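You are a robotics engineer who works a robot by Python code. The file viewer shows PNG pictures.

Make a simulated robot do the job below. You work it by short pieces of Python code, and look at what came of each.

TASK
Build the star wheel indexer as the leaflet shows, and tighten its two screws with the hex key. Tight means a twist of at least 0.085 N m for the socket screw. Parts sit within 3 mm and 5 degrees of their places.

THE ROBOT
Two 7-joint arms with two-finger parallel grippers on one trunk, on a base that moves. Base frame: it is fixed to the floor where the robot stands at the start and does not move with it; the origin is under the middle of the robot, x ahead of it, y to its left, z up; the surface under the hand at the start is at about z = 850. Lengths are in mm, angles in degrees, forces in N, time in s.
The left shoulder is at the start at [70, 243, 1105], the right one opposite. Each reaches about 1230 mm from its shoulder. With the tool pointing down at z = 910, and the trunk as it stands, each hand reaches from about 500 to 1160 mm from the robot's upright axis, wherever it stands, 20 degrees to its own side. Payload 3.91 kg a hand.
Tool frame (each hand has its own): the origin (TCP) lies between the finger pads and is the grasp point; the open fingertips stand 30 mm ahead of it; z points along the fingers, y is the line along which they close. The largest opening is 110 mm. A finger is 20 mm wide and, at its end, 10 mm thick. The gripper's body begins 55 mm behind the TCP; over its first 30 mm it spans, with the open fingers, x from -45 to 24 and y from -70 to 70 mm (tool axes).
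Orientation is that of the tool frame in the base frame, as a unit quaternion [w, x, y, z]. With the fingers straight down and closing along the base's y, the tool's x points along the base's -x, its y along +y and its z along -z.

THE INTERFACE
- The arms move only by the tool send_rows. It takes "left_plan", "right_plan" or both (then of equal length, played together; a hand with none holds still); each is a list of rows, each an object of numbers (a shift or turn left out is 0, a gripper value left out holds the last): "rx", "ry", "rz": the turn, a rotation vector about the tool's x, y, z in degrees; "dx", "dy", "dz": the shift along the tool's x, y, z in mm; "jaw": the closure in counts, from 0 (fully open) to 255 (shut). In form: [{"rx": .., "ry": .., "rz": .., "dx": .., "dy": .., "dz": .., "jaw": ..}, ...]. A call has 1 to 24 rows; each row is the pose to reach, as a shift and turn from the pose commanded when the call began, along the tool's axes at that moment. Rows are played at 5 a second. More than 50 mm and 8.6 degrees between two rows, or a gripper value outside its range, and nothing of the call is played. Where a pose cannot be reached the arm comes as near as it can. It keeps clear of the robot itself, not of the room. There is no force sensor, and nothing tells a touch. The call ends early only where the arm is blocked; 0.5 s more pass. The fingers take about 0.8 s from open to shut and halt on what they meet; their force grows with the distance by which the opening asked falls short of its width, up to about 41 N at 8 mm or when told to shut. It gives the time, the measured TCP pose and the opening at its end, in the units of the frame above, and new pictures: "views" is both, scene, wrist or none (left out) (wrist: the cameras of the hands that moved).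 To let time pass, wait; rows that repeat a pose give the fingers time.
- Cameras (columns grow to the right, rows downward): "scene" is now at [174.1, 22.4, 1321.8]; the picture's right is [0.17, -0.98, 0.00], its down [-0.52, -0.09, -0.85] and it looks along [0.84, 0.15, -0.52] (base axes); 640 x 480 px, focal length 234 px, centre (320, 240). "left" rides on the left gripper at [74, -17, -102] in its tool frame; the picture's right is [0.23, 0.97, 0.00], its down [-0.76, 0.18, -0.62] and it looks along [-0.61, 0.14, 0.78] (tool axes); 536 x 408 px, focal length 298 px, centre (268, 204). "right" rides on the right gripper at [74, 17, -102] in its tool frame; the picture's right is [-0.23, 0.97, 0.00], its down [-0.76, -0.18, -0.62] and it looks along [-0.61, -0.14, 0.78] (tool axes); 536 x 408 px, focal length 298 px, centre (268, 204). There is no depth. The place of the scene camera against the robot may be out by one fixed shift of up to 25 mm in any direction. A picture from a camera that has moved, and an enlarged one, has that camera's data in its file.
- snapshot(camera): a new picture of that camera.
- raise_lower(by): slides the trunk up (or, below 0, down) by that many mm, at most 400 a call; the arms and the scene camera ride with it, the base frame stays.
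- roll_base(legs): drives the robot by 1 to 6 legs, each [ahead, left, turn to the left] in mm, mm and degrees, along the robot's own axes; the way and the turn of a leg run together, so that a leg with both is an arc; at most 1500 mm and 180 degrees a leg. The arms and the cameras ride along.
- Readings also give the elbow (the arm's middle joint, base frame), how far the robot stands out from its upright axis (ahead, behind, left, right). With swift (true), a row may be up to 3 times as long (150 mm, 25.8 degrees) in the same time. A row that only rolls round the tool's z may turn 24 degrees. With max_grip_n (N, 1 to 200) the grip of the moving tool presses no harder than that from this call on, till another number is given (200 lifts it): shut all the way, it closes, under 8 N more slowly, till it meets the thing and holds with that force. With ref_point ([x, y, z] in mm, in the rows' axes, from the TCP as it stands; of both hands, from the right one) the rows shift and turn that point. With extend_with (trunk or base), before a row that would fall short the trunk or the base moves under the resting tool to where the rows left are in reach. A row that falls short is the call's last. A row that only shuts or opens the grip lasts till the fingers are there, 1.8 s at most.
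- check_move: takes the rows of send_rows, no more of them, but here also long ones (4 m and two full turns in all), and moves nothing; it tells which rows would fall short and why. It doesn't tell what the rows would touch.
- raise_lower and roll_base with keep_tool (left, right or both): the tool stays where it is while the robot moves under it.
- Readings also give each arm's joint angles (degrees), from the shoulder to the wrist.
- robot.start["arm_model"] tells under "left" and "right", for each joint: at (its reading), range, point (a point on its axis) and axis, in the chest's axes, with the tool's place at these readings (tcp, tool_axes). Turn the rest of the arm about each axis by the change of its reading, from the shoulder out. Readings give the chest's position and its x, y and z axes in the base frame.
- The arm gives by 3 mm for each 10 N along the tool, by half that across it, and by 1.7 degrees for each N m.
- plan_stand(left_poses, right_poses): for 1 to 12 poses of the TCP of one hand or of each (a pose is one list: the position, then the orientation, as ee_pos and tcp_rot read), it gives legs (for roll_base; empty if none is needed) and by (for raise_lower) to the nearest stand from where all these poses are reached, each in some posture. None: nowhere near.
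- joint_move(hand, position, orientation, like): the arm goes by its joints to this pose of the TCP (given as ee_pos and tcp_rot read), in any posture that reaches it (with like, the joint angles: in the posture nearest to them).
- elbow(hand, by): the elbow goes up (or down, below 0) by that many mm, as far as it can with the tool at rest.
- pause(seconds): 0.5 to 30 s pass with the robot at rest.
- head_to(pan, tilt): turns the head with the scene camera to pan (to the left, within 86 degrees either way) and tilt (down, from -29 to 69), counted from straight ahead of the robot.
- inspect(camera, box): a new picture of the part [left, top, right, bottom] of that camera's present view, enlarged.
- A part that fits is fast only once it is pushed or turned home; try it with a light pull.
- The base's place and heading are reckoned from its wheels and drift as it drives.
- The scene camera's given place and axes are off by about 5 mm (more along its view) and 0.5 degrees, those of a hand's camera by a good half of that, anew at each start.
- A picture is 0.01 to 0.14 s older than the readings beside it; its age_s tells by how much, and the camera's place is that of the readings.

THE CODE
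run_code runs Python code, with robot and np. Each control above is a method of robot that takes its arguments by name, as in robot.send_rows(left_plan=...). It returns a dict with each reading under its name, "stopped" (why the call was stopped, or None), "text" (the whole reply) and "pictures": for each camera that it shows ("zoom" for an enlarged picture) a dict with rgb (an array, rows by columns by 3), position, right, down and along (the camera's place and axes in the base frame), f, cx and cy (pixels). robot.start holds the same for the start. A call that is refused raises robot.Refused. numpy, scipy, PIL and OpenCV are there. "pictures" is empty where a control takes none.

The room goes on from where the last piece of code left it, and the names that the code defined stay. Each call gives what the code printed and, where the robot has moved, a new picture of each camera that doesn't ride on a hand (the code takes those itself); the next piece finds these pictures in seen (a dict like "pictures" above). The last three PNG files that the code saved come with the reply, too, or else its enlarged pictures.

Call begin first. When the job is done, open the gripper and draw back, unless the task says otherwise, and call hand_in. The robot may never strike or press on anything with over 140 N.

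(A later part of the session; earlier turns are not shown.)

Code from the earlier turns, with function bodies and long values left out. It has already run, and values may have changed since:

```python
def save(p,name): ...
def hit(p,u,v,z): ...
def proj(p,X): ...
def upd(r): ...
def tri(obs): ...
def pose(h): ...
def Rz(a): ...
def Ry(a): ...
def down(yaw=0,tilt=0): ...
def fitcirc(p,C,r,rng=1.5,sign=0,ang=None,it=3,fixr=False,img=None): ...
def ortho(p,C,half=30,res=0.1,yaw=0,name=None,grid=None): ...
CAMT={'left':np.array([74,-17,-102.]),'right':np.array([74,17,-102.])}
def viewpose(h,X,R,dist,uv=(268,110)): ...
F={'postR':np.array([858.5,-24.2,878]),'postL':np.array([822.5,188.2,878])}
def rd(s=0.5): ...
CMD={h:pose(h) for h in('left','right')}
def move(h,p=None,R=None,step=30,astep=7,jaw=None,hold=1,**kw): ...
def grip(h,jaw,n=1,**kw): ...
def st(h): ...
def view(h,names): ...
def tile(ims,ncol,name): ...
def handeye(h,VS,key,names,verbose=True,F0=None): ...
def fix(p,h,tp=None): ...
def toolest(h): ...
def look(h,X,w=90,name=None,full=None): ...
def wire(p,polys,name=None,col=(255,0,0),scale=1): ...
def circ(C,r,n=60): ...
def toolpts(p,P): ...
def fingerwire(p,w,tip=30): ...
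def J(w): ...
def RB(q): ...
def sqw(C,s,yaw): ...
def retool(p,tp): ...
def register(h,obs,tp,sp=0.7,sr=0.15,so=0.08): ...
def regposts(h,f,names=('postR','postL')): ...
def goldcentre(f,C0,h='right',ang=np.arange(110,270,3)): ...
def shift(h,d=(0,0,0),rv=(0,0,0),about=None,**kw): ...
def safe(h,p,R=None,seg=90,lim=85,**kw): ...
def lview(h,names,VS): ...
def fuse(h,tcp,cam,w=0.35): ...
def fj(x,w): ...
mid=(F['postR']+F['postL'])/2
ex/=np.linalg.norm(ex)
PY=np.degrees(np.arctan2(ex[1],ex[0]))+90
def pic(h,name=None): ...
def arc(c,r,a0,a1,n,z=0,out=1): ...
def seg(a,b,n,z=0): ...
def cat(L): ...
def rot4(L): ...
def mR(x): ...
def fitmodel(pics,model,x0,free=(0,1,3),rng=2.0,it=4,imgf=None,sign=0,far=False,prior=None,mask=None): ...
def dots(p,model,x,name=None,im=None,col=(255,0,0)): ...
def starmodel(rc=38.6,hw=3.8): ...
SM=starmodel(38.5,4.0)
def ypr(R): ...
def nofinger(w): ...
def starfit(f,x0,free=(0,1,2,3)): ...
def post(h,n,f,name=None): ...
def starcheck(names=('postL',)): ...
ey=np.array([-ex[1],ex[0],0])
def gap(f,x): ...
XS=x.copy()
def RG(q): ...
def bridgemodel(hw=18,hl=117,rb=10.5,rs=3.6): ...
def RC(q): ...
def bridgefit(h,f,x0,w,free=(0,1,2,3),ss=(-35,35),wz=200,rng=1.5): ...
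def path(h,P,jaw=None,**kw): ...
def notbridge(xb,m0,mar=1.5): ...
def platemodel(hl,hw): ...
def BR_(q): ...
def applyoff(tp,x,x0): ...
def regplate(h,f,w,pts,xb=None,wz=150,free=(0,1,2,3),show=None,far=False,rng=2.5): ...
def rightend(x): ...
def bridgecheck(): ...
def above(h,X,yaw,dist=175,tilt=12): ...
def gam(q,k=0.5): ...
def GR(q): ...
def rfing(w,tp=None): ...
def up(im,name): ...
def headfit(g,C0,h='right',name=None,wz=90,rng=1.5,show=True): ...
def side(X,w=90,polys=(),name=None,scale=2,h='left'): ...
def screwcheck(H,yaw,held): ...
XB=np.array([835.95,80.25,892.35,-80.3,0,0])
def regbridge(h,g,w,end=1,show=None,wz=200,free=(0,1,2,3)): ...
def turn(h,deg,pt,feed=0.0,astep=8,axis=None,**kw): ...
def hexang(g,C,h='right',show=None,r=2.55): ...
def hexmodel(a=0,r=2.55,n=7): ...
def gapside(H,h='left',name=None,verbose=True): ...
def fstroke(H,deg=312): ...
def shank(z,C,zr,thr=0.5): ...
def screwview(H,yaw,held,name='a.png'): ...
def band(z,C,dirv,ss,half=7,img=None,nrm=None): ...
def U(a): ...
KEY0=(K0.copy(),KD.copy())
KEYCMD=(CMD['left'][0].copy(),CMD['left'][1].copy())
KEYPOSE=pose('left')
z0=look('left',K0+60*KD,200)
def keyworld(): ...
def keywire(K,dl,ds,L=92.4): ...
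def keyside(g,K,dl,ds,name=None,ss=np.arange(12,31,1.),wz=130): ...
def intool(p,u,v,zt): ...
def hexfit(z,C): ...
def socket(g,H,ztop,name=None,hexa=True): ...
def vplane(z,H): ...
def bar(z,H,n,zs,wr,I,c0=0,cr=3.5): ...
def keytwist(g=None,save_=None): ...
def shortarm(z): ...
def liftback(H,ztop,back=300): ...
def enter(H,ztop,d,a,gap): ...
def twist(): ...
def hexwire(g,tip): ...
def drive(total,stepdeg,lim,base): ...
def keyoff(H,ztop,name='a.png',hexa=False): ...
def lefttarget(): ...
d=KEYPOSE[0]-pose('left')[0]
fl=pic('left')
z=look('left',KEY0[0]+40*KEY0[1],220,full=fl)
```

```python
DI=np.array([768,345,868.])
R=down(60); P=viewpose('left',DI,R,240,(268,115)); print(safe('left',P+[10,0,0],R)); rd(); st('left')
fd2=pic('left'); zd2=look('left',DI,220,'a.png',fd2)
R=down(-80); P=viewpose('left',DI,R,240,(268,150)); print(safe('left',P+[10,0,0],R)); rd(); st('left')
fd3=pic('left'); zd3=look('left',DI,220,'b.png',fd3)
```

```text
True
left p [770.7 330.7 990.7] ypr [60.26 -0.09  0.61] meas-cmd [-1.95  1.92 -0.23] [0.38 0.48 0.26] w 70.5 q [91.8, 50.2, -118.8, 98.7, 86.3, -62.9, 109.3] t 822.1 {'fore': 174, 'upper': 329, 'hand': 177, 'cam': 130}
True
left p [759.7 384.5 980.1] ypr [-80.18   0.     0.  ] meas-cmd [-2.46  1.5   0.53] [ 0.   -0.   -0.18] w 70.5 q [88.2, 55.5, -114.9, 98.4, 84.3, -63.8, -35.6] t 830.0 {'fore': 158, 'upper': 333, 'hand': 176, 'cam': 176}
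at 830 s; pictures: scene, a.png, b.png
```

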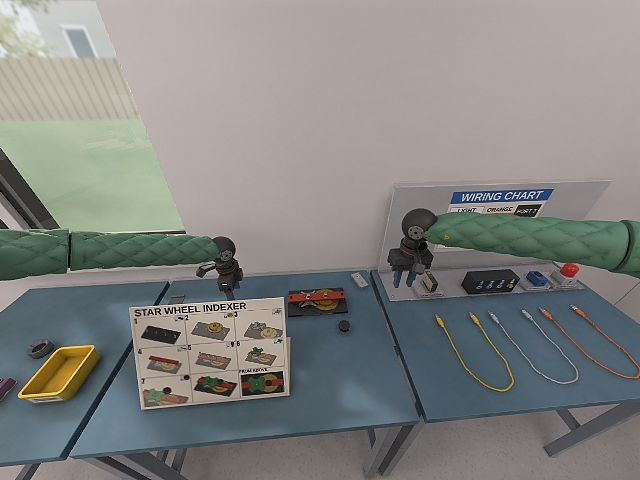

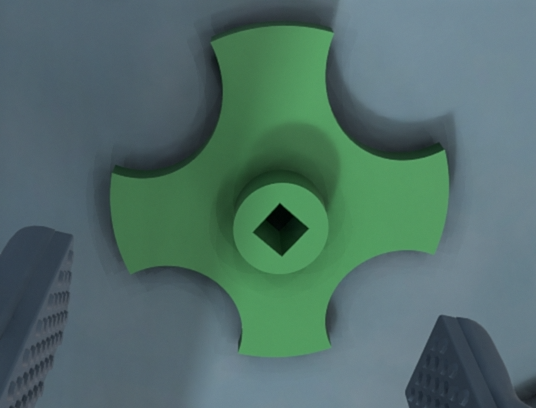

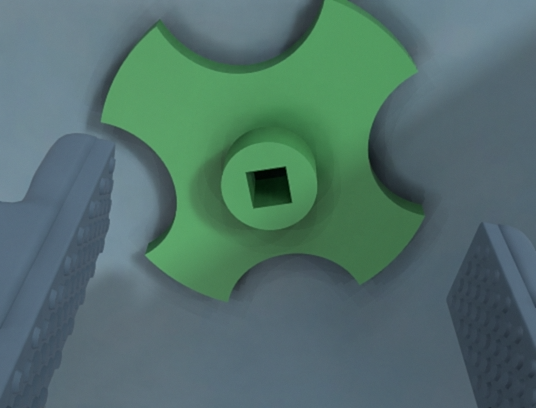

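```python
for a,b in [((281,230),(269,187)),((238,354),(417,71)),((130,274),(425,215)),((112,174),(360,285)),((435,253),(159,25)),((445,150),(101,122))]: print(tri([(zd2,*a),(zd3,*b)]))
Cd=tri([(zd2,281,230),(zd3,269,187)])[0]; zp=tri([(zd2,130,274),(zd3,425,215)])[0][2]
tile([ortho(q,[Cd[0],Cd[1],zp],62,0.2,grid=10) for q in(zd2,zd3)],2,'a.png')
tile([ortho(q,Cd,18,0.06,grid=3) for q in(zd2,zd3)],2,'b.png')
```

```text
(array([765.62, 352.81, 871.54]), array([0.24, 0.24]))
(array([794.02, 399.95, 860.19]), array([0.36, 0.36]))
(array([820.55, 358.37, 859.54]), array([0.19, 0.19]))
(array([812.67, 324.44, 860.54]), array([0.14, 0.14]))
(array([718.61, 381.58, 858.47]), array([0.34, 0.34]))
(array([710.94, 347.27, 859.89]), array([0.21, 0.21]))
at 830 s; pictures: a.png, b.png
```

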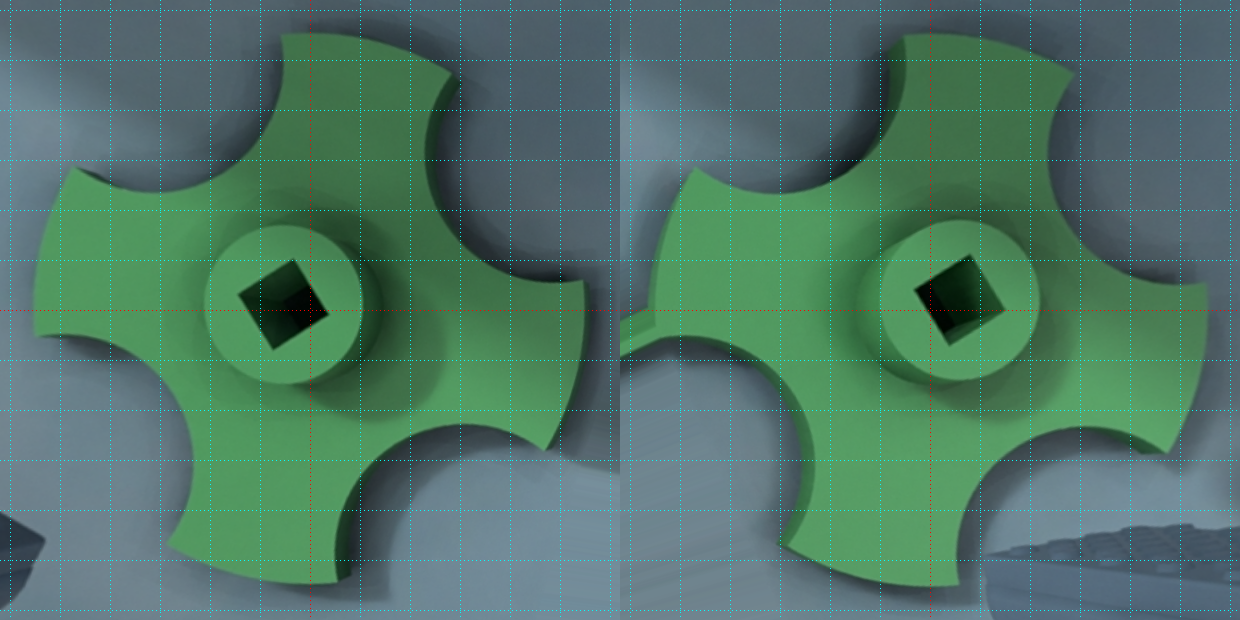

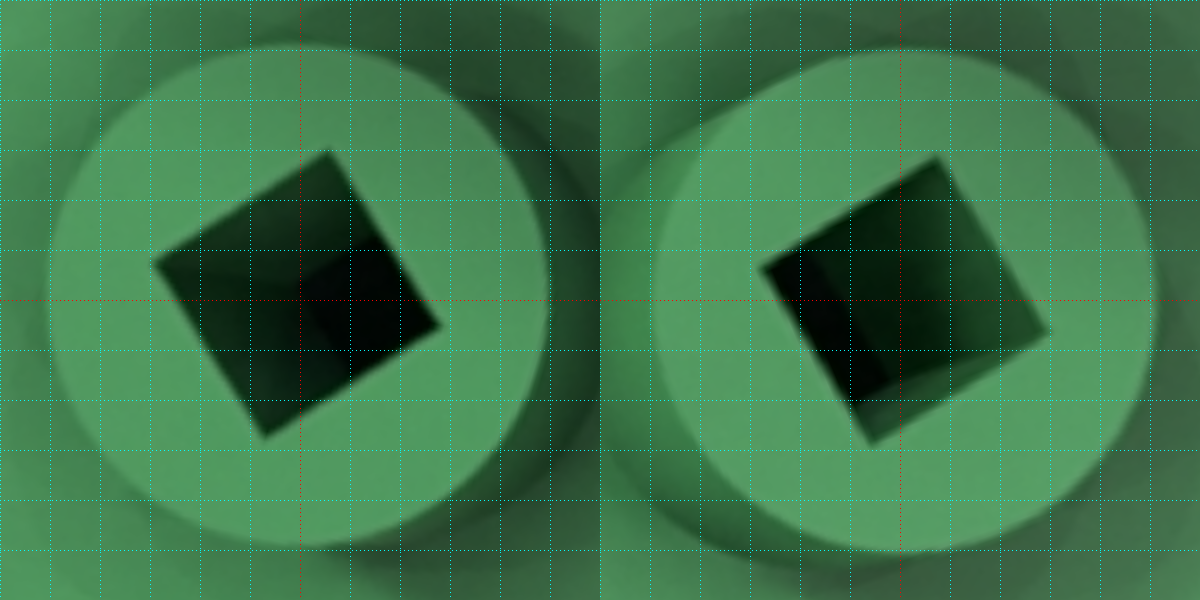

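```python
def dialmodel(ro=55,cs=56,rs=24,hz=12,sq=6.25):
    L=[arc((0,0),ro,45-16,45+16,14),arc((cs,0),rs,180-70,180+70,28,out=-1),seg((sq,5),(sq,-5),8,z=hz),arc((0,0),15,0,80,9,z=hz)]
    return rot4(L)
def GG(q): return np.asarray(q['rgb'],float)[...,1]-0.6*np.asarray(q['rgb'],float)[...,2]
for cs,rs in ((56,24),(57,25),(58,26),(55,23)):
    print(cs,rs,*fitmodel([zd2,zd3],dialmodel(cs=cs,rs=rs),[765.6,352.8,859.7,32.6],free=(0,1,2,3),imgf=GG,sign=-1))
for q in (zd2,zd3):
    print([fitcirc(q,np.array([765.6,352.8,859.7])+U(32.6+90*k)*56,24,rng=1.5,img=GG(q),sign=1,ang=32.6+90*k+np.arange(115,246,5))[:2] for k in range(4)])
```

```text
56 24 [765.82 352.82 859.9   32.33   0.     0.  ] {'n': 469, 'med': 0.103, 'bias': -0.014, 'inl': 0.62}
57 25 [765.82 352.82 859.93  32.3    0.     0.  ] {'n': 469, 'med': 0.117, 'bias': -0.024, 'inl': 0.56}
58 26 [765.8  352.8  859.97  32.31   0.     0.  ] {'n': 469, 'med': 0.107, 'bias': 0.045, 'inl': 0.65}
55 23 [765.82 352.82 859.91  31.66   0.     0.  ] {'n': 470, 'med': 0.115, 'bias': -0.012, 'inl': 0.58}
[(array([814.88, 383.92, 859.7 ]), np.float64(25.848033501404746)), (array([734.87, 401.95, 859.7 ]), np.float64(25.95433229665878)), (array([716.81, 321.86, 859.7 ]), np.float64(25.97483305689687)), (array([796.86, 304.05, 859.7 ]), np.float64(25.787008117957917))]
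[(array([814.82, 383.7 , 859.7 ]), np.float64(26.045556551145932)), (array([734.54, 401.77, 859.7 ]), np.float64(25.935421665879915)), (array([716.32, 321.59, 859.7 ]), np.float64(26.003801846650756)), (array([796.59, 303.4 , 859.7 ]), np.float64(25.97886113292))]
at 830 s; pictures: none, as the robot has not moved
```

```python
DM=dialmodel(cs=58,rs=26); XD=np.array([765.8,352.8,860,32.3,0,0])
F['scrR']=F['postR']+[0,0,13.6]; F['scrL']=F['postL']+[0,0,13.6]
def regscrews(h,f,names=('scrR','scrL')):
    obs=[]
    for n in names:
        z=retool(look(h,F[n],90,full=f),f['tool']); d=F[n]-z['position']; a0=np.degrees(np.arctan2(d[1],d[0]))
        C,r,e=fitcirc(z,F[n],4.85,rng=2.5,ang=a0+np.arange(-85,86,4),img=RC(z),sign=1,fixr=True,it=5); print('  ',n,(C-F[n])[:2],round(e,3)); obs.append((F[n],z,*proj(z,C)))
    return register(h,obs,f['tool'])
def sqmodel(a=6,b=4.8,dz=1.2):
    return rot4([seg((a,4.3),(a,-4.3),10,z=-dz)]),rot4([seg((b,3.8),(b,-3.8),10)])
grip('right',0)
R=down(10); P=viewpose('right',mid+[0,0,15],R,220,(268,80)); print(safe('right',P,R)); rd(); st('right')
g=pic('right'); tp=regscrews('right',g); g=retool(g,tp)
zq=[retool(look('right',F[n]+[0,0,16],90,full=g),tp) for n in('pinL','pinR')]
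tile([ortho(gam(z,.7),[*F[n][:2],903.6],12,0.05,yaw=PY,grid=2) for z,n in zip(zq,('pinL','pinR'))],2,'a.png'); save(g,'b.png')
z=retool(look('right',F['pinL'],300,full=g),tp)
xs,q=fitmodel(z,SM,XS,free=(0,1,2,3),mask=notbridge(XB,nofinger(110))); print('star',xs,q)
```

```text
True
right p [ 852.8   81.6 1008.4] ypr [ 9.76 -0.34 -0.03] meas-cmd [-0.59  0.23 -0.23] [ 0.03 -0.34 -0.24] w 110.1 q [81.3, 14.4, -100.6, 77.2, -96.4, 75.1, -125.3] t 837.9 {'fore': 257, 'upper': 537, 'hand': 242, 'cam': 179}
   scrR [-0.01 -1.39] 0.018
   scrL [-0.12 -0.7 ] 0.017
  reg [ 0.22  0.77 -0.64  0.1  -0.02  0.03] res [ 0.01 -0.   -0.   -0.  ]
star [830.14 115.29 879.88   9.34   0.     0.  ] {'n': 92, 'med': 0.042, 'bias': 0.009, 'inl': 0.97}
at 838 s; pictures: scene, a.png, b.png
```

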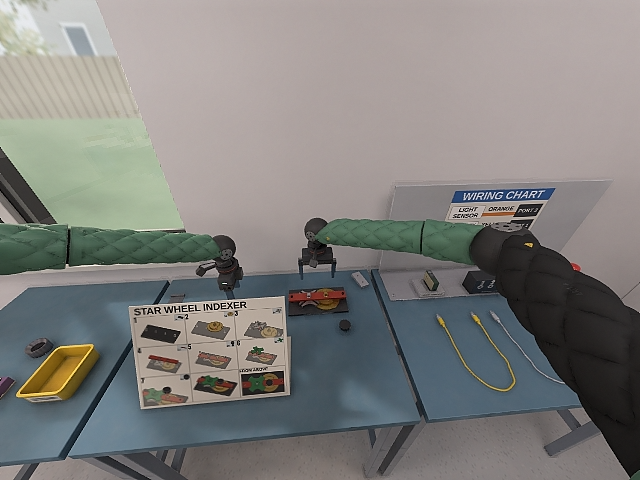

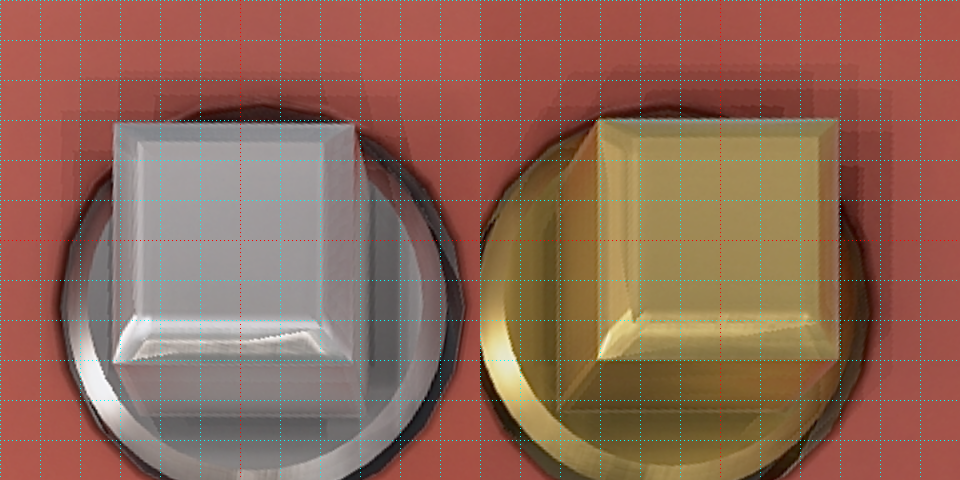

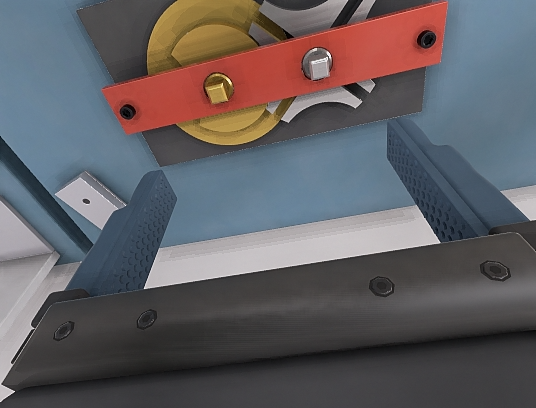

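```python
SQL=F['pinL']-0.28*ex-0.1*ey; SQR=F['pinR']-0.07*ex
print(safe('right',[760,-170,1080],down(10)))
grip('left',J(50))
print(safe('left',[767.5,351.5,975],down(32.3))); r=upd(robot.elbow(hand='left',by=60))
move('left',[767.5,351.5,912],step=12); rd(); st('left')
def dialfit(f,x0,w,free=(0,1,2,3),rng=2.5):
    x0=np.r_[x0,0,0][:6]; z=retool(look('left',x0[:3],320,full=f),f['tool'])
    x,q=fitmodel(z,DM,x0,free=free,imgf=GG,sign=-1,mask=nofinger(w),rng=rng); P,R=f['tool']
    print(' dial',x,q,'in tool',R.T@(x[:3]-P),'yaw rel',round((x[3]-ypr(R)[0]+45)%90-45,2),'tool',ypr(R)); return x,z
f=pic('left'); x,z=dialfit(f,XD,50); dots(z,DM,x,'a.png');
```

```text
True
True
left p [766.3 353.9 912.8] ypr [31.94  0.05  0.25] meas-cmd [-1.2  2.4  0.8] [ 0.19  0.17 -0.36] w 50.2 q [84.8, 50.0, -118.2, 94.2, 83.0, -58.2, 79.2] t 854.4 {'fore': 125, 'upper': 291, 'hand': 177, 'cam': 116}
 dial [765.79 352.09 860.34  32.26   0.     0.  ] {'n': 189, 'med': 0.044, 'bias': 0.012, 'inl': 0.98} in tool [ 0.46 -1.73 52.83] yaw rel 0.27 tool [31.99  0.07  0.28]
at 854 s; pictures: scene, a.png
```

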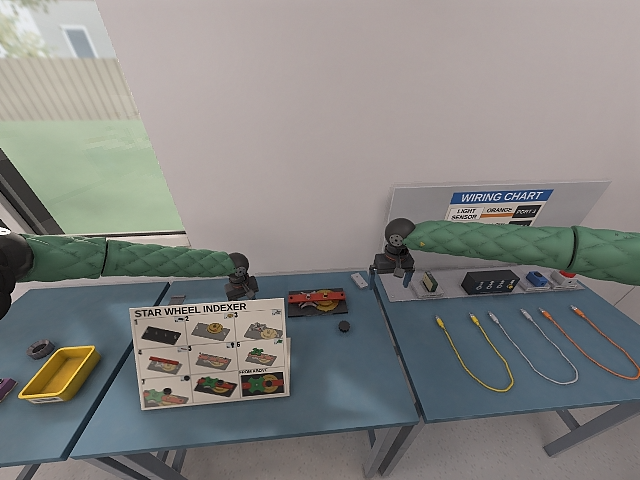

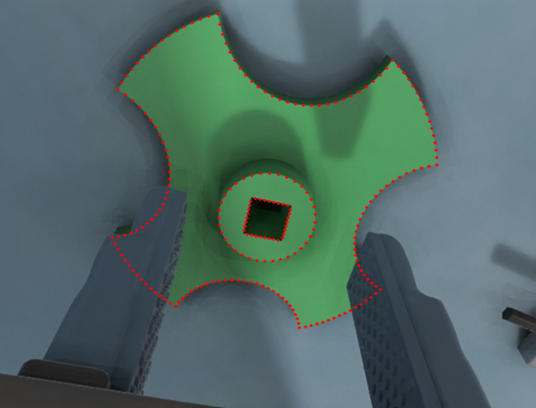

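```python
shift('left',np.r_[(CMD['left'][1]@[0.4,-1.4,0])[:2],-21.5],[-0.15,-0.15,0.2],step=6); rd()
f=pic('left'); x,z=dialfit(f,XD,50); d=f['tool'][1].T@(x[:3]-f['tool'][0])
if np.hypot(d[0],d[1])>0.6: shift('left',CMD['left'][1]@[d[0]*.7,d[1]*.7,0])
grip('left',J(36)); grip('left',255,max_grip_n=41); rd(); st('left')
shift('left',[0,0,70],step=10); rd()
f=pic('left'); x,z=dialfit(f,x+[0,0,70,0,0,0],30); x2,z=dialfit(f,x,30,free=(0,1,2,3,4,5)); heldD=f['tool'][1].T@(x[:3]-f['tool'][0]); dots(z,DM,x,'a.png');
```

```text
dial [765.67 351.36 860.64  32.34   0.     0.  ] {'n': 173, 'med': 0.047, 'bias': 0.01, 'inl': 0.98} in tool [ 0.02 -0.2  30.49] yaw rel -0.22 tool [32.55 -0.24 -0.03]
left p [766.3 352.  891.7] ypr [32.52  0.14 -0.08] meas-cmd [-1.61  1.9   1.2 ] [0.01 0.23 0.02] w 28.6 q [82.9, 49.2, -117.9, 92.8, 82.1, -56.7, 79.7] t 858.2 {'fore': 113, 'upper': 277, 'hand': 178, 'cam': 126}
 dial [766.82 351.57 930.22  32.31   0.     0.  ] {'n': 156, 'med': 0.046, 'bias': -0.009, 'inl': 0.94} in tool [-0.58 -0.18 30.79] yaw rel -0.23 tool [32.55  0.12 -0.06]
 dial [766.8  351.58 930.21  32.31   0.04  -0.03] {'n': 155, 'med': 0.042, 'bias': -0.008, 'inl': 0.92} in tool [-0.57 -0.17 30.81] yaw rel -0.24 tool [32.55  0.12 -0.06]
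at 861 s; pictures: scene, a.png
```

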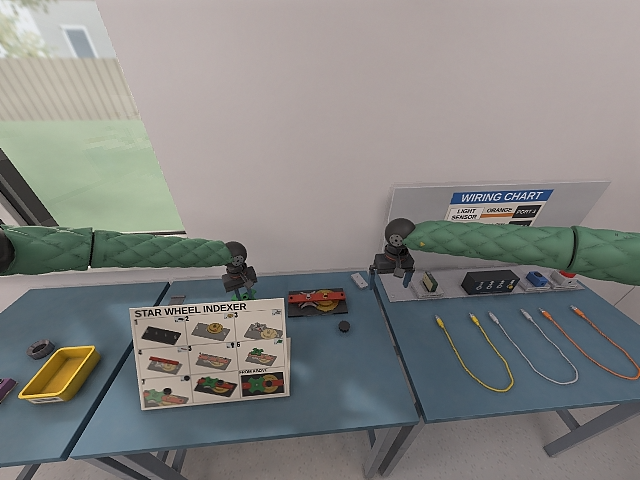

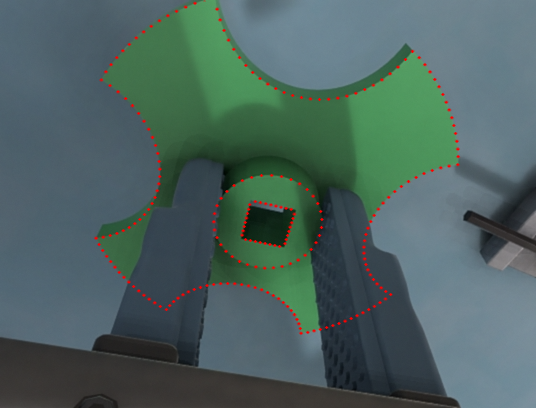

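```python
R=down(9.4+0.25); tgt=SQL[:2]-(R@heldD)[:2]+[1.6,-1.6]
move('left',CMD['left'][0]+[0,0,20]); print(safe('left',np.r_[tgt,980],R)); move('left',np.r_[tgt,950],step=8); rd(); st('left')
f=pic('left','b.png'); print(proj(f,F['scrL']),proj(f,F['scrR']))
```

```text
True
left p [828.7 114.5 948.2] ypr [ 9.76  0.24 -0.09] meas-cmd [-2.21  0.94 -1.8 ] [-0.13  0.22  0.11] w 28.6 q [84.5, 29.4, -113.4, 86.4, 86.0, -63.4, 68.9] t 869.8 {'fore': 173, 'upper': 259, 'hand': 214, 'cam': 147}
[385.63 165.57] [-13.54  78.2 ]
at 870 s; pictures: scene, b.png
```

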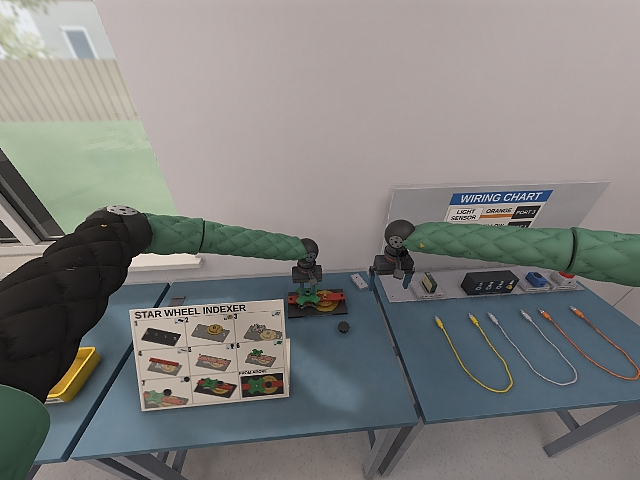

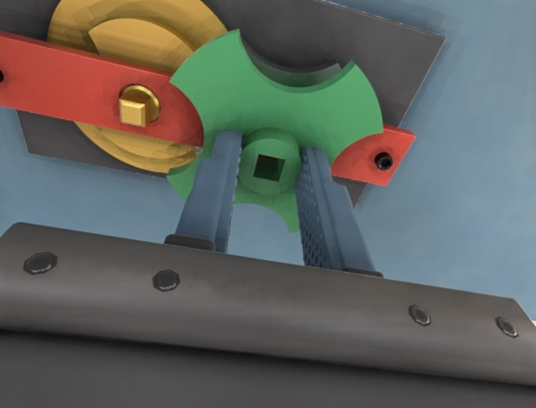

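```python
SQM=rot4([seg((6,4.6),(6,-4.6),14)])
def sqobs(h,f,C,show=None):
    C=np.array([C[0],C[1],903.6]); z=retool(look(h,C,90,full=f),f['tool'])
    x,q=fitmodel(z,SQM,[*C,PY],free=(0,1),rng=2.0,far=True,imgf=lambda p:np.asarray(p['rgb'],float)[...,1],sign=-1); print('   square',(x[:3]-C)[:2],q)
    if show is not None: show.append(dots(z,SQM,x))
    return (C,z,*proj(z,x[:3]))
def scrobs(h,f,n,show=None):
    z=retool(look(h,F[n],90,full=f),f['tool']); d=F[n]-z['position']; a0=np.degrees(np.arctan2(d[1],d[0]))
    C,r,e=fitcirc(z,F[n],4.85,rng=2.5,ang=a0+np.arange(-85,86,4),img=RC(z),sign=1,fixr=True,it=5); print('  ',n,(C-F[n])[:2],round(e,3))
    if show is not None: show.append(wire(gam(z,.7),[circ(C,4.85)],col=(0,255,0)))
    return (F[n],z,*proj(z,C))
def dialcheck():
    f=pic('left'); sh=[]; tp=register('left',[sqobs('left',f,SQR,sh),scrobs('left',f,'scrL',sh)],f['tool']); f=retool(f,tp)
    x,z=dialfit(f,[*toolpts(f,heldD),ypr(tp[1])[0]-0.23],30); d=SQL-x[:3]; print('to square',d[:2],'dial top z',round(x[2],2),'yaw err',round(9.35-x[3],2),'lag',round(tp[0][2]-CMD['left'][0][2],2))
    tile(sh+[dots(z,DM,x)],3,'a.png'); return x,d
x,d=dialcheck()
```

```text
square [1.53 0.36] {'n': 28, 'med': 0.075, 'bias': -0.003, 'inl': 0.54}
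   scrL [-0.96 -1.17] 0.039
  reg [-0.62 -0.36  0.92  0.41  0.06 -0.82] res [ 0.   -0.11 -0.    0.11]
 dial [828.1  113.74 918.88   8.72   0.     0.  ] {'n': 155, 'med': 0.061, 'bias': -0.012, 'inl': 0.75} in tool [-0.52 -0.15 30.67] yaw rel -0.27 tool [8.99 0.19 0.39]
to square [1.81 1.34] dial top z 918.88 yaw err 0.63 lag -0.44
at 870 s; pictures: a.png
```

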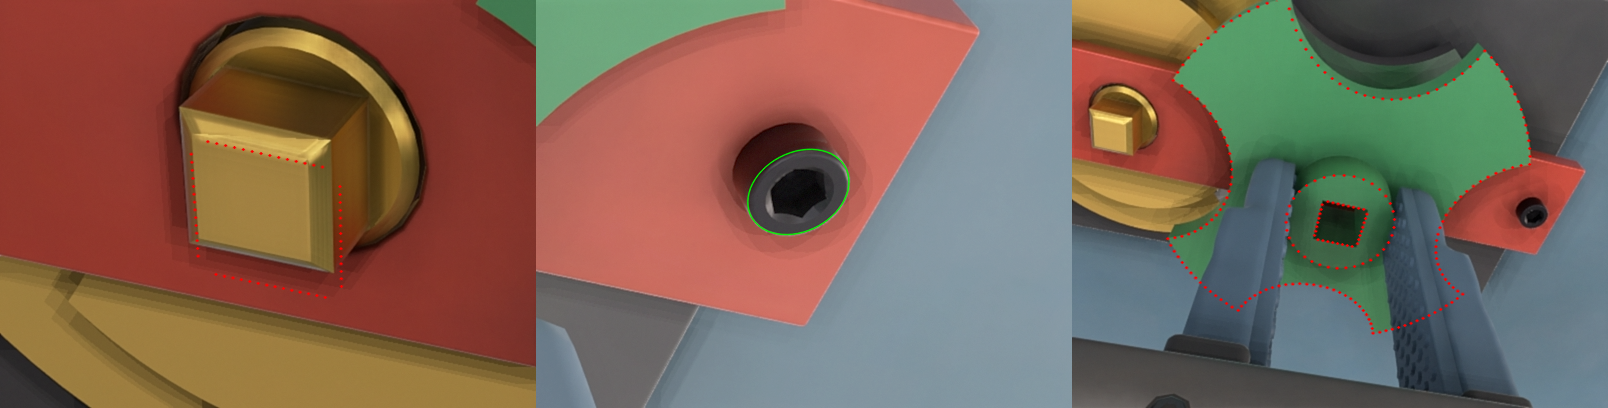

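```python
SQM=rot4([seg((6,-4.6),(6,4.6),14)])
def sqobs(h,f,C,show=None):
    C=np.array([C[0],C[1],903.6]); z=retool(look(h,C,90,full=f),f['tool'])
    def gr(p): a=np.asarray(p['rgb'],float); return a[...,1]/(a[...,0]+10)*200
    x,q=fitmodel(z,SQM,[*C,PY],free=(0,1),rng=2.5,far=True,imgf=gr,sign=-1); print('   square',(x[:3]-C)[:2],q)
    if show is not None: show.append(dots(z,SQM,x,col=(0,255,255)))
    return (C,z,*proj(z,x[:3]))
x,d=dialcheck()
```

```text
square [-0.75 -0.74] {'n': 28, 'med': 0.014, 'bias': 0.006, 'inl': 1.0}
   scrL [-0.96 -1.18] 0.037
  reg [ 0.67  0.77  0.38  0.08 -0.02 -0.07] res [ 0.01 -0.    0.    0.02]
 dial [829.43 114.7  918.37   9.55   0.     0.  ] {'n': 155, 'med': 0.059, 'bias': -0.001, 'inl': 0.85} in tool [-0.52 -0.14 30.64] yaw rel -0.2 tool [9.74 0.17 0.04]
to square [0.48 0.38] dial top z 918.37 yaw err -0.2 lag -0.99
at 870 s; pictures: a.png
```

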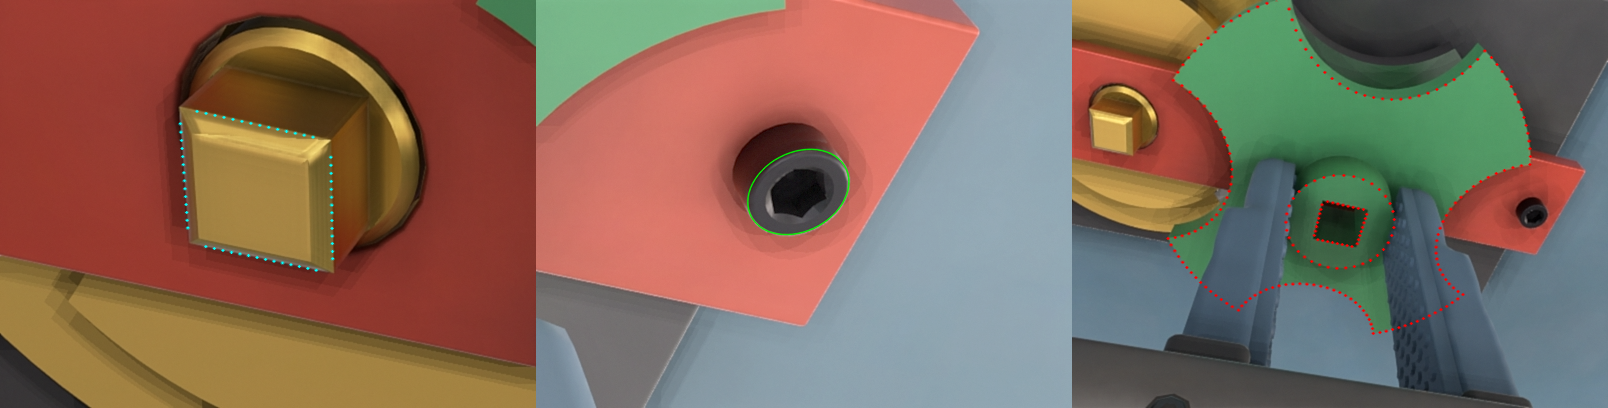

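```python
shift('left',[d[0]*.8,d[1]*.8,-4.3],[0,-0.1,-0.15],about=x[:3],step=2); rd(); x,d=dialcheck()
if np.linalg.norm(d[:2])>0.4:
    shift('left',[d[0]*.55,d[1]*.55,0]); rd(); x,d=dialcheck()
shift('left',[0,0,-5],step=1.2); rd(); x,d=dialcheck()
```

```text
square [-0.22 -0.43] {'n': 28, 'med': 0.014, 'bias': 0.002, 'inl': 1.0}
   scrL [-0.28 -0.52] 0.02
  reg [ 0.21  0.42  0.07  0.03 -0.01 -0.02] res [ 0. -0.  0.  0.]
 dial [829.38 114.55 914.64   9.02   0.     0.  ] {'n': 155, 'med': 0.068, 'bias': -0.009, 'inl': 0.88} in tool [-0.46 -0.19 30.63] yaw rel -0.27 tool [ 9.3  -0.22  0.17]
to square [0.53 0.53] dial top z 914.64 yaw err 0.33 lag -0.43
   square [-0.66 -0.11] {'n': 28, 'med': 0.013, 'bias': 0.002, 'inl': 1.0}
   scrL [-0.9   0.34] 0.038
  reg [ 0.97 -0.02 -0.47  0.   -0.04 -0.05] res [ 0.01 -0.   -0.02  0.01]
 dial [830.42 114.82 913.96   9.02   0.     0.  ] {'n': 155, 'med': 0.075, 'bias': 0.0, 'inl': 0.88} in tool [-0.46 -0.21 30.63] yaw rel -0.26 tool [ 9.28 -0.24  0.15]
to square [-0.51  0.27] dial top z 913.96 yaw err 0.33 lag -1.12
   square [-0.77  0.02] {'n': 28, 'med': 0.007, 'bias': 0.004, 'inl': 1.0}
   scrL [-0.88  0.28] 0.039
  reg [ 0.92 -0.09 -0.25 -0.01 -0.03 -0.03] res [ 0.01  0.   -0.01  0.  ]
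 dial [830.25 115.52 909.38   9.03   0.     0.  ] {'n': 155, 'med': 0.069, 'bias': -0.014, 'inl': 0.91} in tool [-0.47 -0.19 30.63] yaw rel -0.26 tool [ 9.29 -0.13  0.15]
to square [-0.34 -0.44] dial top z 909.38 yaw err 0.32 lag -0.69
at 875 s; pictures: scene, a.png
```

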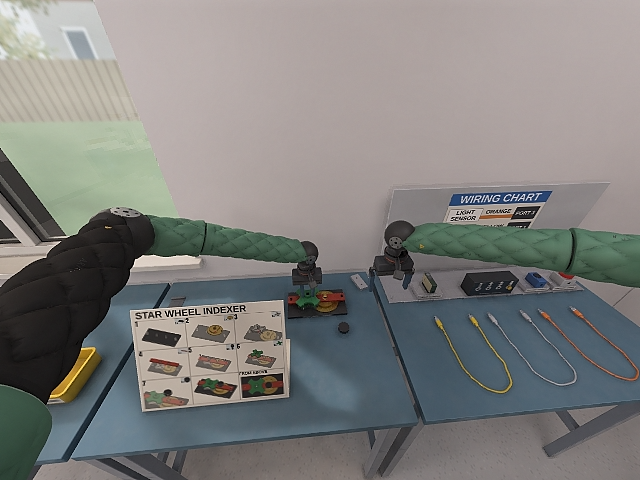

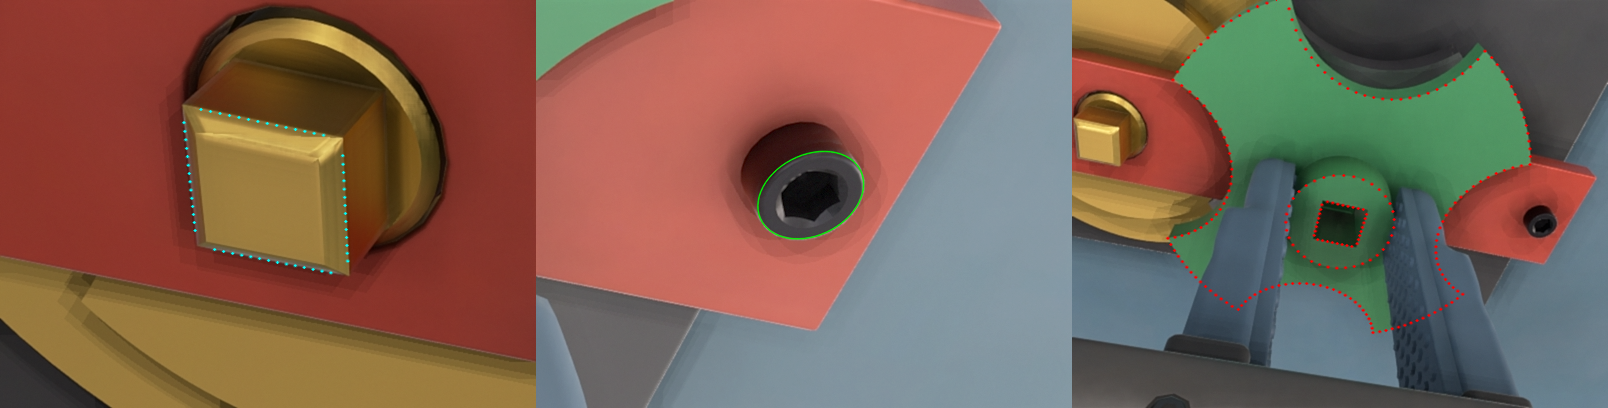

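```python
shift('left',[-0.1,-0.15,-5],step=1.5); rd(); x,d=dialcheck()
for i in range(3):
    shift('left',[0,0,-3],step=1.5); rd(); x,d=dialcheck()
    if pose('left')[0][2]-CMD['left'][0][2]>4.5: break
```

```text
square [-0.6  -0.49] {'n': 28, 'med': 0.014, 'bias': 0.002, 'inl': 1.0}
   scrL [-0.68 -0.27] 0.037
  reg [ 0.73  0.41 -0.21  0.01 -0.02 -0.01] res [ 0.01  0.   -0.01  0.  ]
 dial [830.21 115.44 904.94   9.04   0.     0.  ] {'n': 155, 'med': 0.06, 'bias': -0.01, 'inl': 0.83} in tool [-0.46 -0.21 30.64] yaw rel -0.26 tool [ 9.3  -0.14  0.19]
to square [-0.3  -0.36] dial top z 904.94 yaw err 0.31 lag -0.12
   square [1.3  0.03] {'n': 28, 'med': 0.007, 'bias': 0.0, 'inl': 1.0}
   scrL [1.2  0.34] 0.04
  reg [-1.06 -0.13 -0.31  0.01  0.03 -0.01] res [-0.   -0.01  0.   -0.  ]
 dial [830.28 115.5  901.79   9.06   0.     0.  ] {'n': 155, 'med': 0.057, 'bias': 0.0, 'inl': 0.88} in tool [-0.46 -0.2  30.61] yaw rel -0.25 tool [ 9.31 -0.1   0.17]
to square [-0.37 -0.41] dial top z 901.79 yaw err 0.29 lag -0.3
   square [ 1.41 -0.06] {'n': 28, 'med': 0.013, 'bias': 0.006, 'inl': 1.0}
   scrL [1.24 0.21] 0.039
  reg [-1.14 -0.05 -0.29  0.02  0.03 -0.03] res [-0.   -0.01  0.01 -0.  ]
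 dial [830.31 115.51 901.61   9.04   0.     0.  ] {'n': 155, 'med': 0.062, 'bias': 0.006, 'inl': 0.9} in tool [-0.47 -0.19 30.6 ] yaw rel -0.25 tool [ 9.29 -0.08  0.09]
to square [-0.4  -0.43] dial top z 901.61 yaw err 0.31 lag 2.51
  off cmd by [-0.03  0.99  5.6 ] [ 0.35  0.01 -0.21]
   square [ 1.03 -0.7 ] {'n': 28, 'med': 0.009, 'bias': 0.002, 'inl': 1.0}
   scrL [ 0.85 -0.14] 0.034
  reg [-0.64  0.5  -0.54  0.03  0.02 -0.01] res [ 0.01 -0.01  0.   -0.  ]
 dial [830.39 115.31 901.63   9.02   0.     0.  ] {'n': 155, 'med': 0.072, 'bias': 0.004, 'inl': 0.83} in tool [-0.44 -0.18 30.6 ] yaw rel -0.29 tool [ 9.31 -0.07  0.34]
to square [-0.48 -0.22] dial top z 901.63 yaw err 0.33 lag 5.53
at 880 s; pictures: scene, a.png
```

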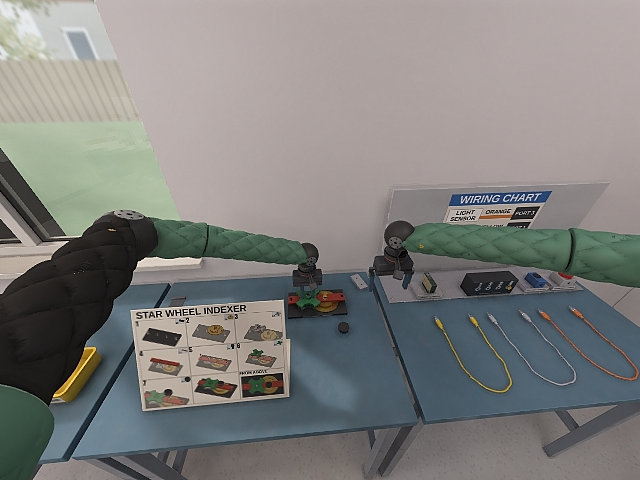

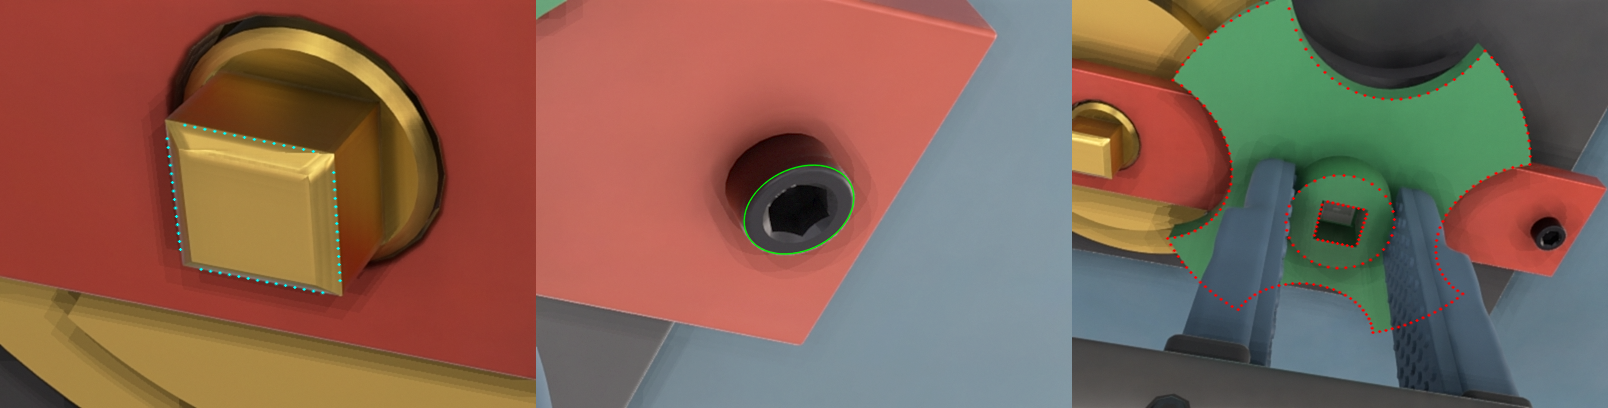

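```python
shift('left',[0,0,5.5],step=2); grip('left',J(36)); grip('left',J(55)); shift('left',[0,0,70],step=12); grip('left',0); rd()
f=pic('left','a.png'); tp=regscrews('left',f); f=retool(f,tp); x,z=dialfit(f,[*SQL[:2],901.6,9.1],110); XDF=x
print(safe('left',[810,300,1060],down(-35)),safe('left',[810,330,1100],down(-85))); st('left')
KN=np.array([722,-28,885.])
R=down(10); P=viewpose('right',KN,R,210,(268,110)); print(safe('right',P,R)); rd(); st('right')
gk1=pic('right'); zk1=look('right',KN,130,'b.png',gk1)
R=down(-100,-22); P=viewpose('right',KN-[0,0,10],R,260,(268,150)); print(P,Rz(-PY)@(P+R@CAMT['right']))
```

```text
scrR [ 0.6  -0.78] 0.022
   scrL [ 0.42 -0.4 ] 0.034
  reg [-0.31  0.4  -0.32  0.06  0.03 -0.  ] res [ 0.01 -0.    0.   -0.  ]
 dial [830.33 115.12 902.18   9.09   0.     0.  ] {'n': 236, 'med': 0.066, 'bias': 0.027, 'inl': 0.87} in tool [-0.31 -0.89 99.31] yaw rel -0.19 tool [9.28 0.11 0.13]
True True
left p [ 807.4  328.9 1100.6] ypr [-85.06   0.16   0.01] meas-cmd [-2.6 -1.1  0.6] [ 0.16  0.01 -0.06] w 110.0 q [91.7, 51.5, -108.1, 97.1, 88.4, -72.9, -39.3] t 895.1 {'fore': 259, 'upper': 355, 'hand': 215, 'cam': 241}
True
right p [724.7 -24.5 977.3] ypr [ 9.76 -0.23 -0.02] meas-cmd [ 0.13  1.48 -1.42] [ 0.02 -0.23 -0.24] w 110.1 q [78.3, 29.0, -104.5, 99.8, -105.0, 71.9, -115.2] t 898.4 {'fore': 217, 'upper': 645, 'hand': 208, 'cam': 196}
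[749.4   56.51 975.99] [ 799.14   28.11 1041.89]
at 898 s; pictures: scene, a.png, b.png
```

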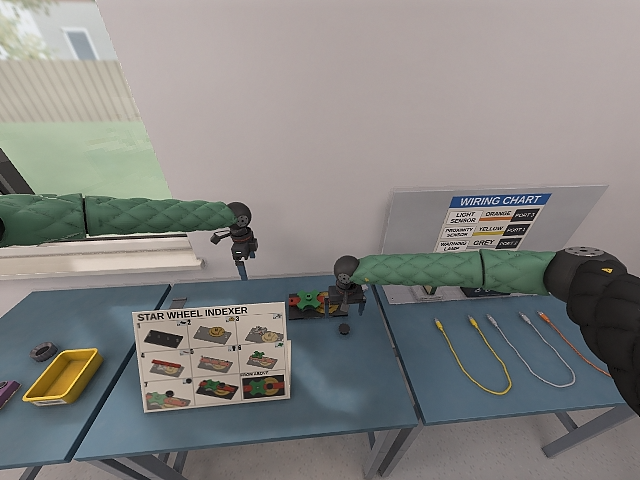

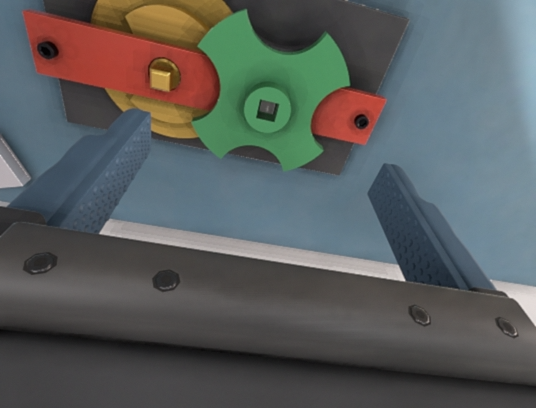

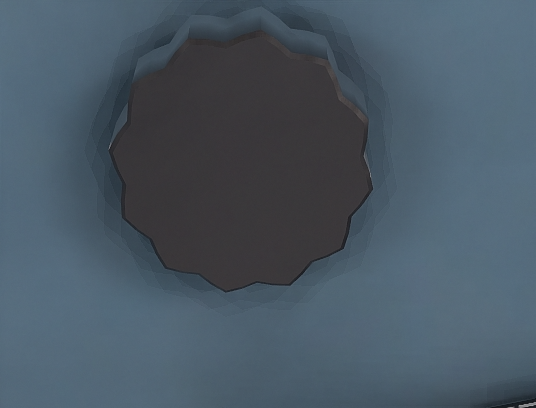

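```python
R=down(-80); P=viewpose('right',KN,R,220,(268,150)); print(P); move('right',P,R); rd(); st('right')
gk2=pic('right'); zk2=look('right',KN,140,'a.png',gk2)
for zz in (878,882,886): print(zz,hit(zk1,241,163,zz))
```

```text
[725.62  -1.78 976.41]
right p [727.3  -2.4 975.7] ypr [-80.1   -0.09   0.07] meas-cmd [ 1.68 -0.62 -0.71] [-0.07 -0.09 -0.1 ] w 110.1 q [72.2, 27.5, -96.4, 98.1, -108.8, 77.8, -26.3] t 902.3 {'fore': 197, 'upper': 625, 'hand': 188, 'cam': 125}
878 [717.71 -32.22 878.  ]
882 [716.28 -32.04 882.  ]
886 [714.85 -31.86 886.  ]
at 902 s; pictures: scene, a.png
```

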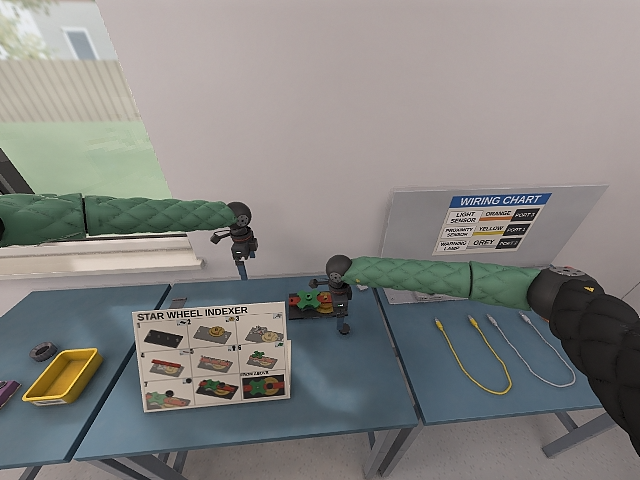

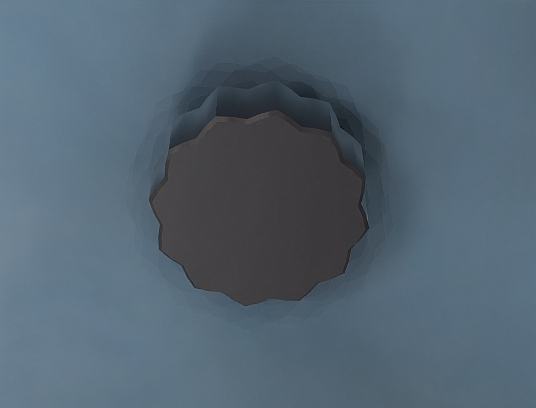

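```python
def knobmodel(rt=22,rv=20):
    L=[]
    for k in range(12):
        a=rt*U(30*k)[:2]; b=rv*U(30*k+15)[:2]; c=rt*U(30*k+30)[:2]
        L+=[seg(a+(b-a)*.15,a+(b-a)*.85,5),seg(b+(c-b)*.15,b+(c-b)*.85,5)]
    return cat(L)
t1=tri([(zk1,241,163),(zk2,260,208)]); print(t1)
zt=t1[0][2]
for uv in ((110,150),(373,188),(227,292),(291,285)): 
    X=hit(zk1,*uv,zt); print(X,np.linalg.norm(X-t1[0]),np.degrees(np.arctan2(*(X-t1[0])[1::-1])))
X=hit(zk1,256,282,zt); print('valley',np.linalg.norm(X-t1[0]))
tile([ortho(gam(q,.6),t1[0],27,0.1,grid=5) for q in(zk1,zk2)],2,'a.png')
```

```text
(array([719.05, -32.91, 876.74]), array([1.04, 1.04]))
[714.71 -53.57 876.74] 21.111655028181833 -101.85094238321723
[723.71 -10.52 876.74] 22.869507943359398 78.2398844150856
[740.88 -36.52 876.74] 22.126348380025416 -9.389039775311266
[740.25 -25.14 876.74] 22.582561225755367 20.129484934532055
valley 20.324497742041245
at 902 s; pictures: a.png
```

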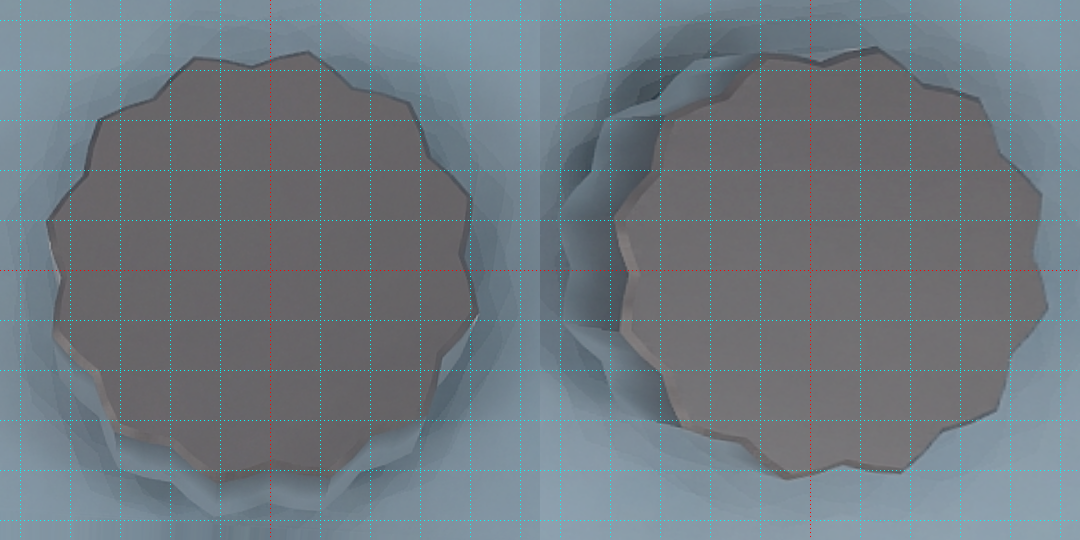

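```python
KM=knobmodel(22,19.9)
def BmR(p): a=np.asarray(p['rgb'],float); return a[...,2]-a[...,0]
def knobfit(g,x0,w,free=(0,1,2,3),rng=2.5,imgf=BmR,sign=1,far=False):
    x0=np.r_[x0,0,0][:6]; z=retool(look('right',x0[:3],170,full=g),g['tool'])
    x,q=fitmodel(z,KM,x0,free=free,imgf=imgf,sign=sign,mask=nofinger(w),rng=rng,far=far); P,R=g['tool']
    print(' knob',x,q,'in tool',R.T@(x[:3]-P),'yaw rel',round((x[3]-ypr(R)[0])%30,2),'tool',ypr(R)); return x,z
xk,q=fitmodel([zk1,zk2],KM,[719,-32,878,17.4],free=(0,1,2,3),imgf=BmR,sign=1,rng=2.5); print(xk,q)
grip('right',J(64)); R=Ry(0.2)@down(-87.6)
move('right',[xk[0]-0.5,xk[1],925],R,step=12); rd(); st('right')
g=pic('right'); x,z=knobfit(g,xk,64); dots(z,KM,x,'a.png');
```

```text
[718.2  -32.01 879.72  18.1    0.     0.  ] {'n': 240, 'med': 0.1, 'bias': 0.009, 'inl': 0.65}
right p [718.4 -31.9 923.7] ypr [-87.41   0.16   0.  ] meas-cmd [ 0.7   0.11 -1.3 ] [ 0.16 -0.2   0.19] w 64.0 q [68.6, 29.6, -97.2, 97.2, -111.9, 75.0, -20.8] t 905.6 {'fore': 210, 'upper': 635, 'hand': 210, 'cam': 150}
 knob [719.35 -32.16 879.83  18.26   0.     0.  ] {'n': 120, 'med': 0.048, 'bias': -0.003, 'inl': 0.97} in tool [-0.7   0.88 44.22] yaw rel 15.66 tool [-87.41   0.13   0.01]
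at 906 s; pictures: scene, a.png
```

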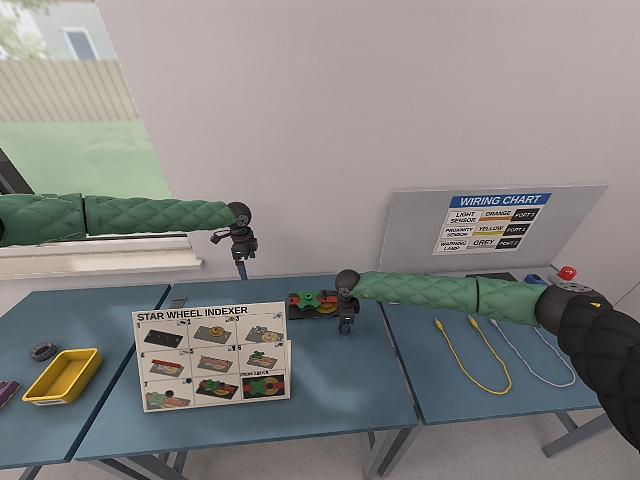

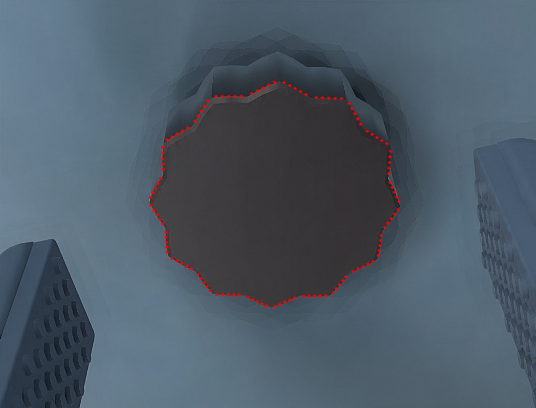

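```python
shift('right',np.r_[(CMD['right'][1]@[-0.6,0.8,0])[:2],-27],[0,0,0.6],step=7); rd()
g=pic('right'); x,z=knobfit(g,x,64); d=g['tool'][1].T@(x[:3]-g['tool'][0])
if np.hypot(d[0],d[1])>0.6: shift('right',CMD['right'][1]@[d[0]*.7,d[1]*.7,0])
grip('right',J(49)); grip('right',255,max_grip_n=41); rd(); st('right')
shift('right',[0,0,60],step=10); rd()
g=pic('right'); x,z=knobfit(g,x+[0,0,60,0,0,0],42); heldK=g['tool'][1].T@(x[:3]-g['tool'][0]); KREL=x[3]-ypr(g['tool'][1])[0]; dots(z,KM,x,'a.png');
```

```text
knob [719.42 -32.81 879.9   18.25   0.     0.  ] {'n': 120, 'med': 0.057, 'bias': -0.007, 'inl': 0.9} in tool [-0.49 -0.13 17.52] yaw rel 15.32 tool [-87.07  -0.05  -0.24]
right p [718.9 -32.3 896.9] ypr [-87.    -0.17   0.16] meas-cmd [ 0.37  0.28 -1.1 ] [-0.16 -0.37  0.  ] w 42.4 q [67.2, 28.9, -97.9, 95.3, -113.2, 73.5, -21.7] t 909.6 {'fore': 211, 'upper': 629, 'hand': 211, 'cam': 157}
 knob [718.85 -32.81 939.25  18.05   0.     0.  ] {'n': 86, 'med': 0.053, 'bias': 0.004, 'inl': 0.93} in tool [ 0.09  0.33 17.49] yaw rel 15.09 tool [-87.04  -0.16   0.18]
at 912 s; pictures: scene, a.png
```

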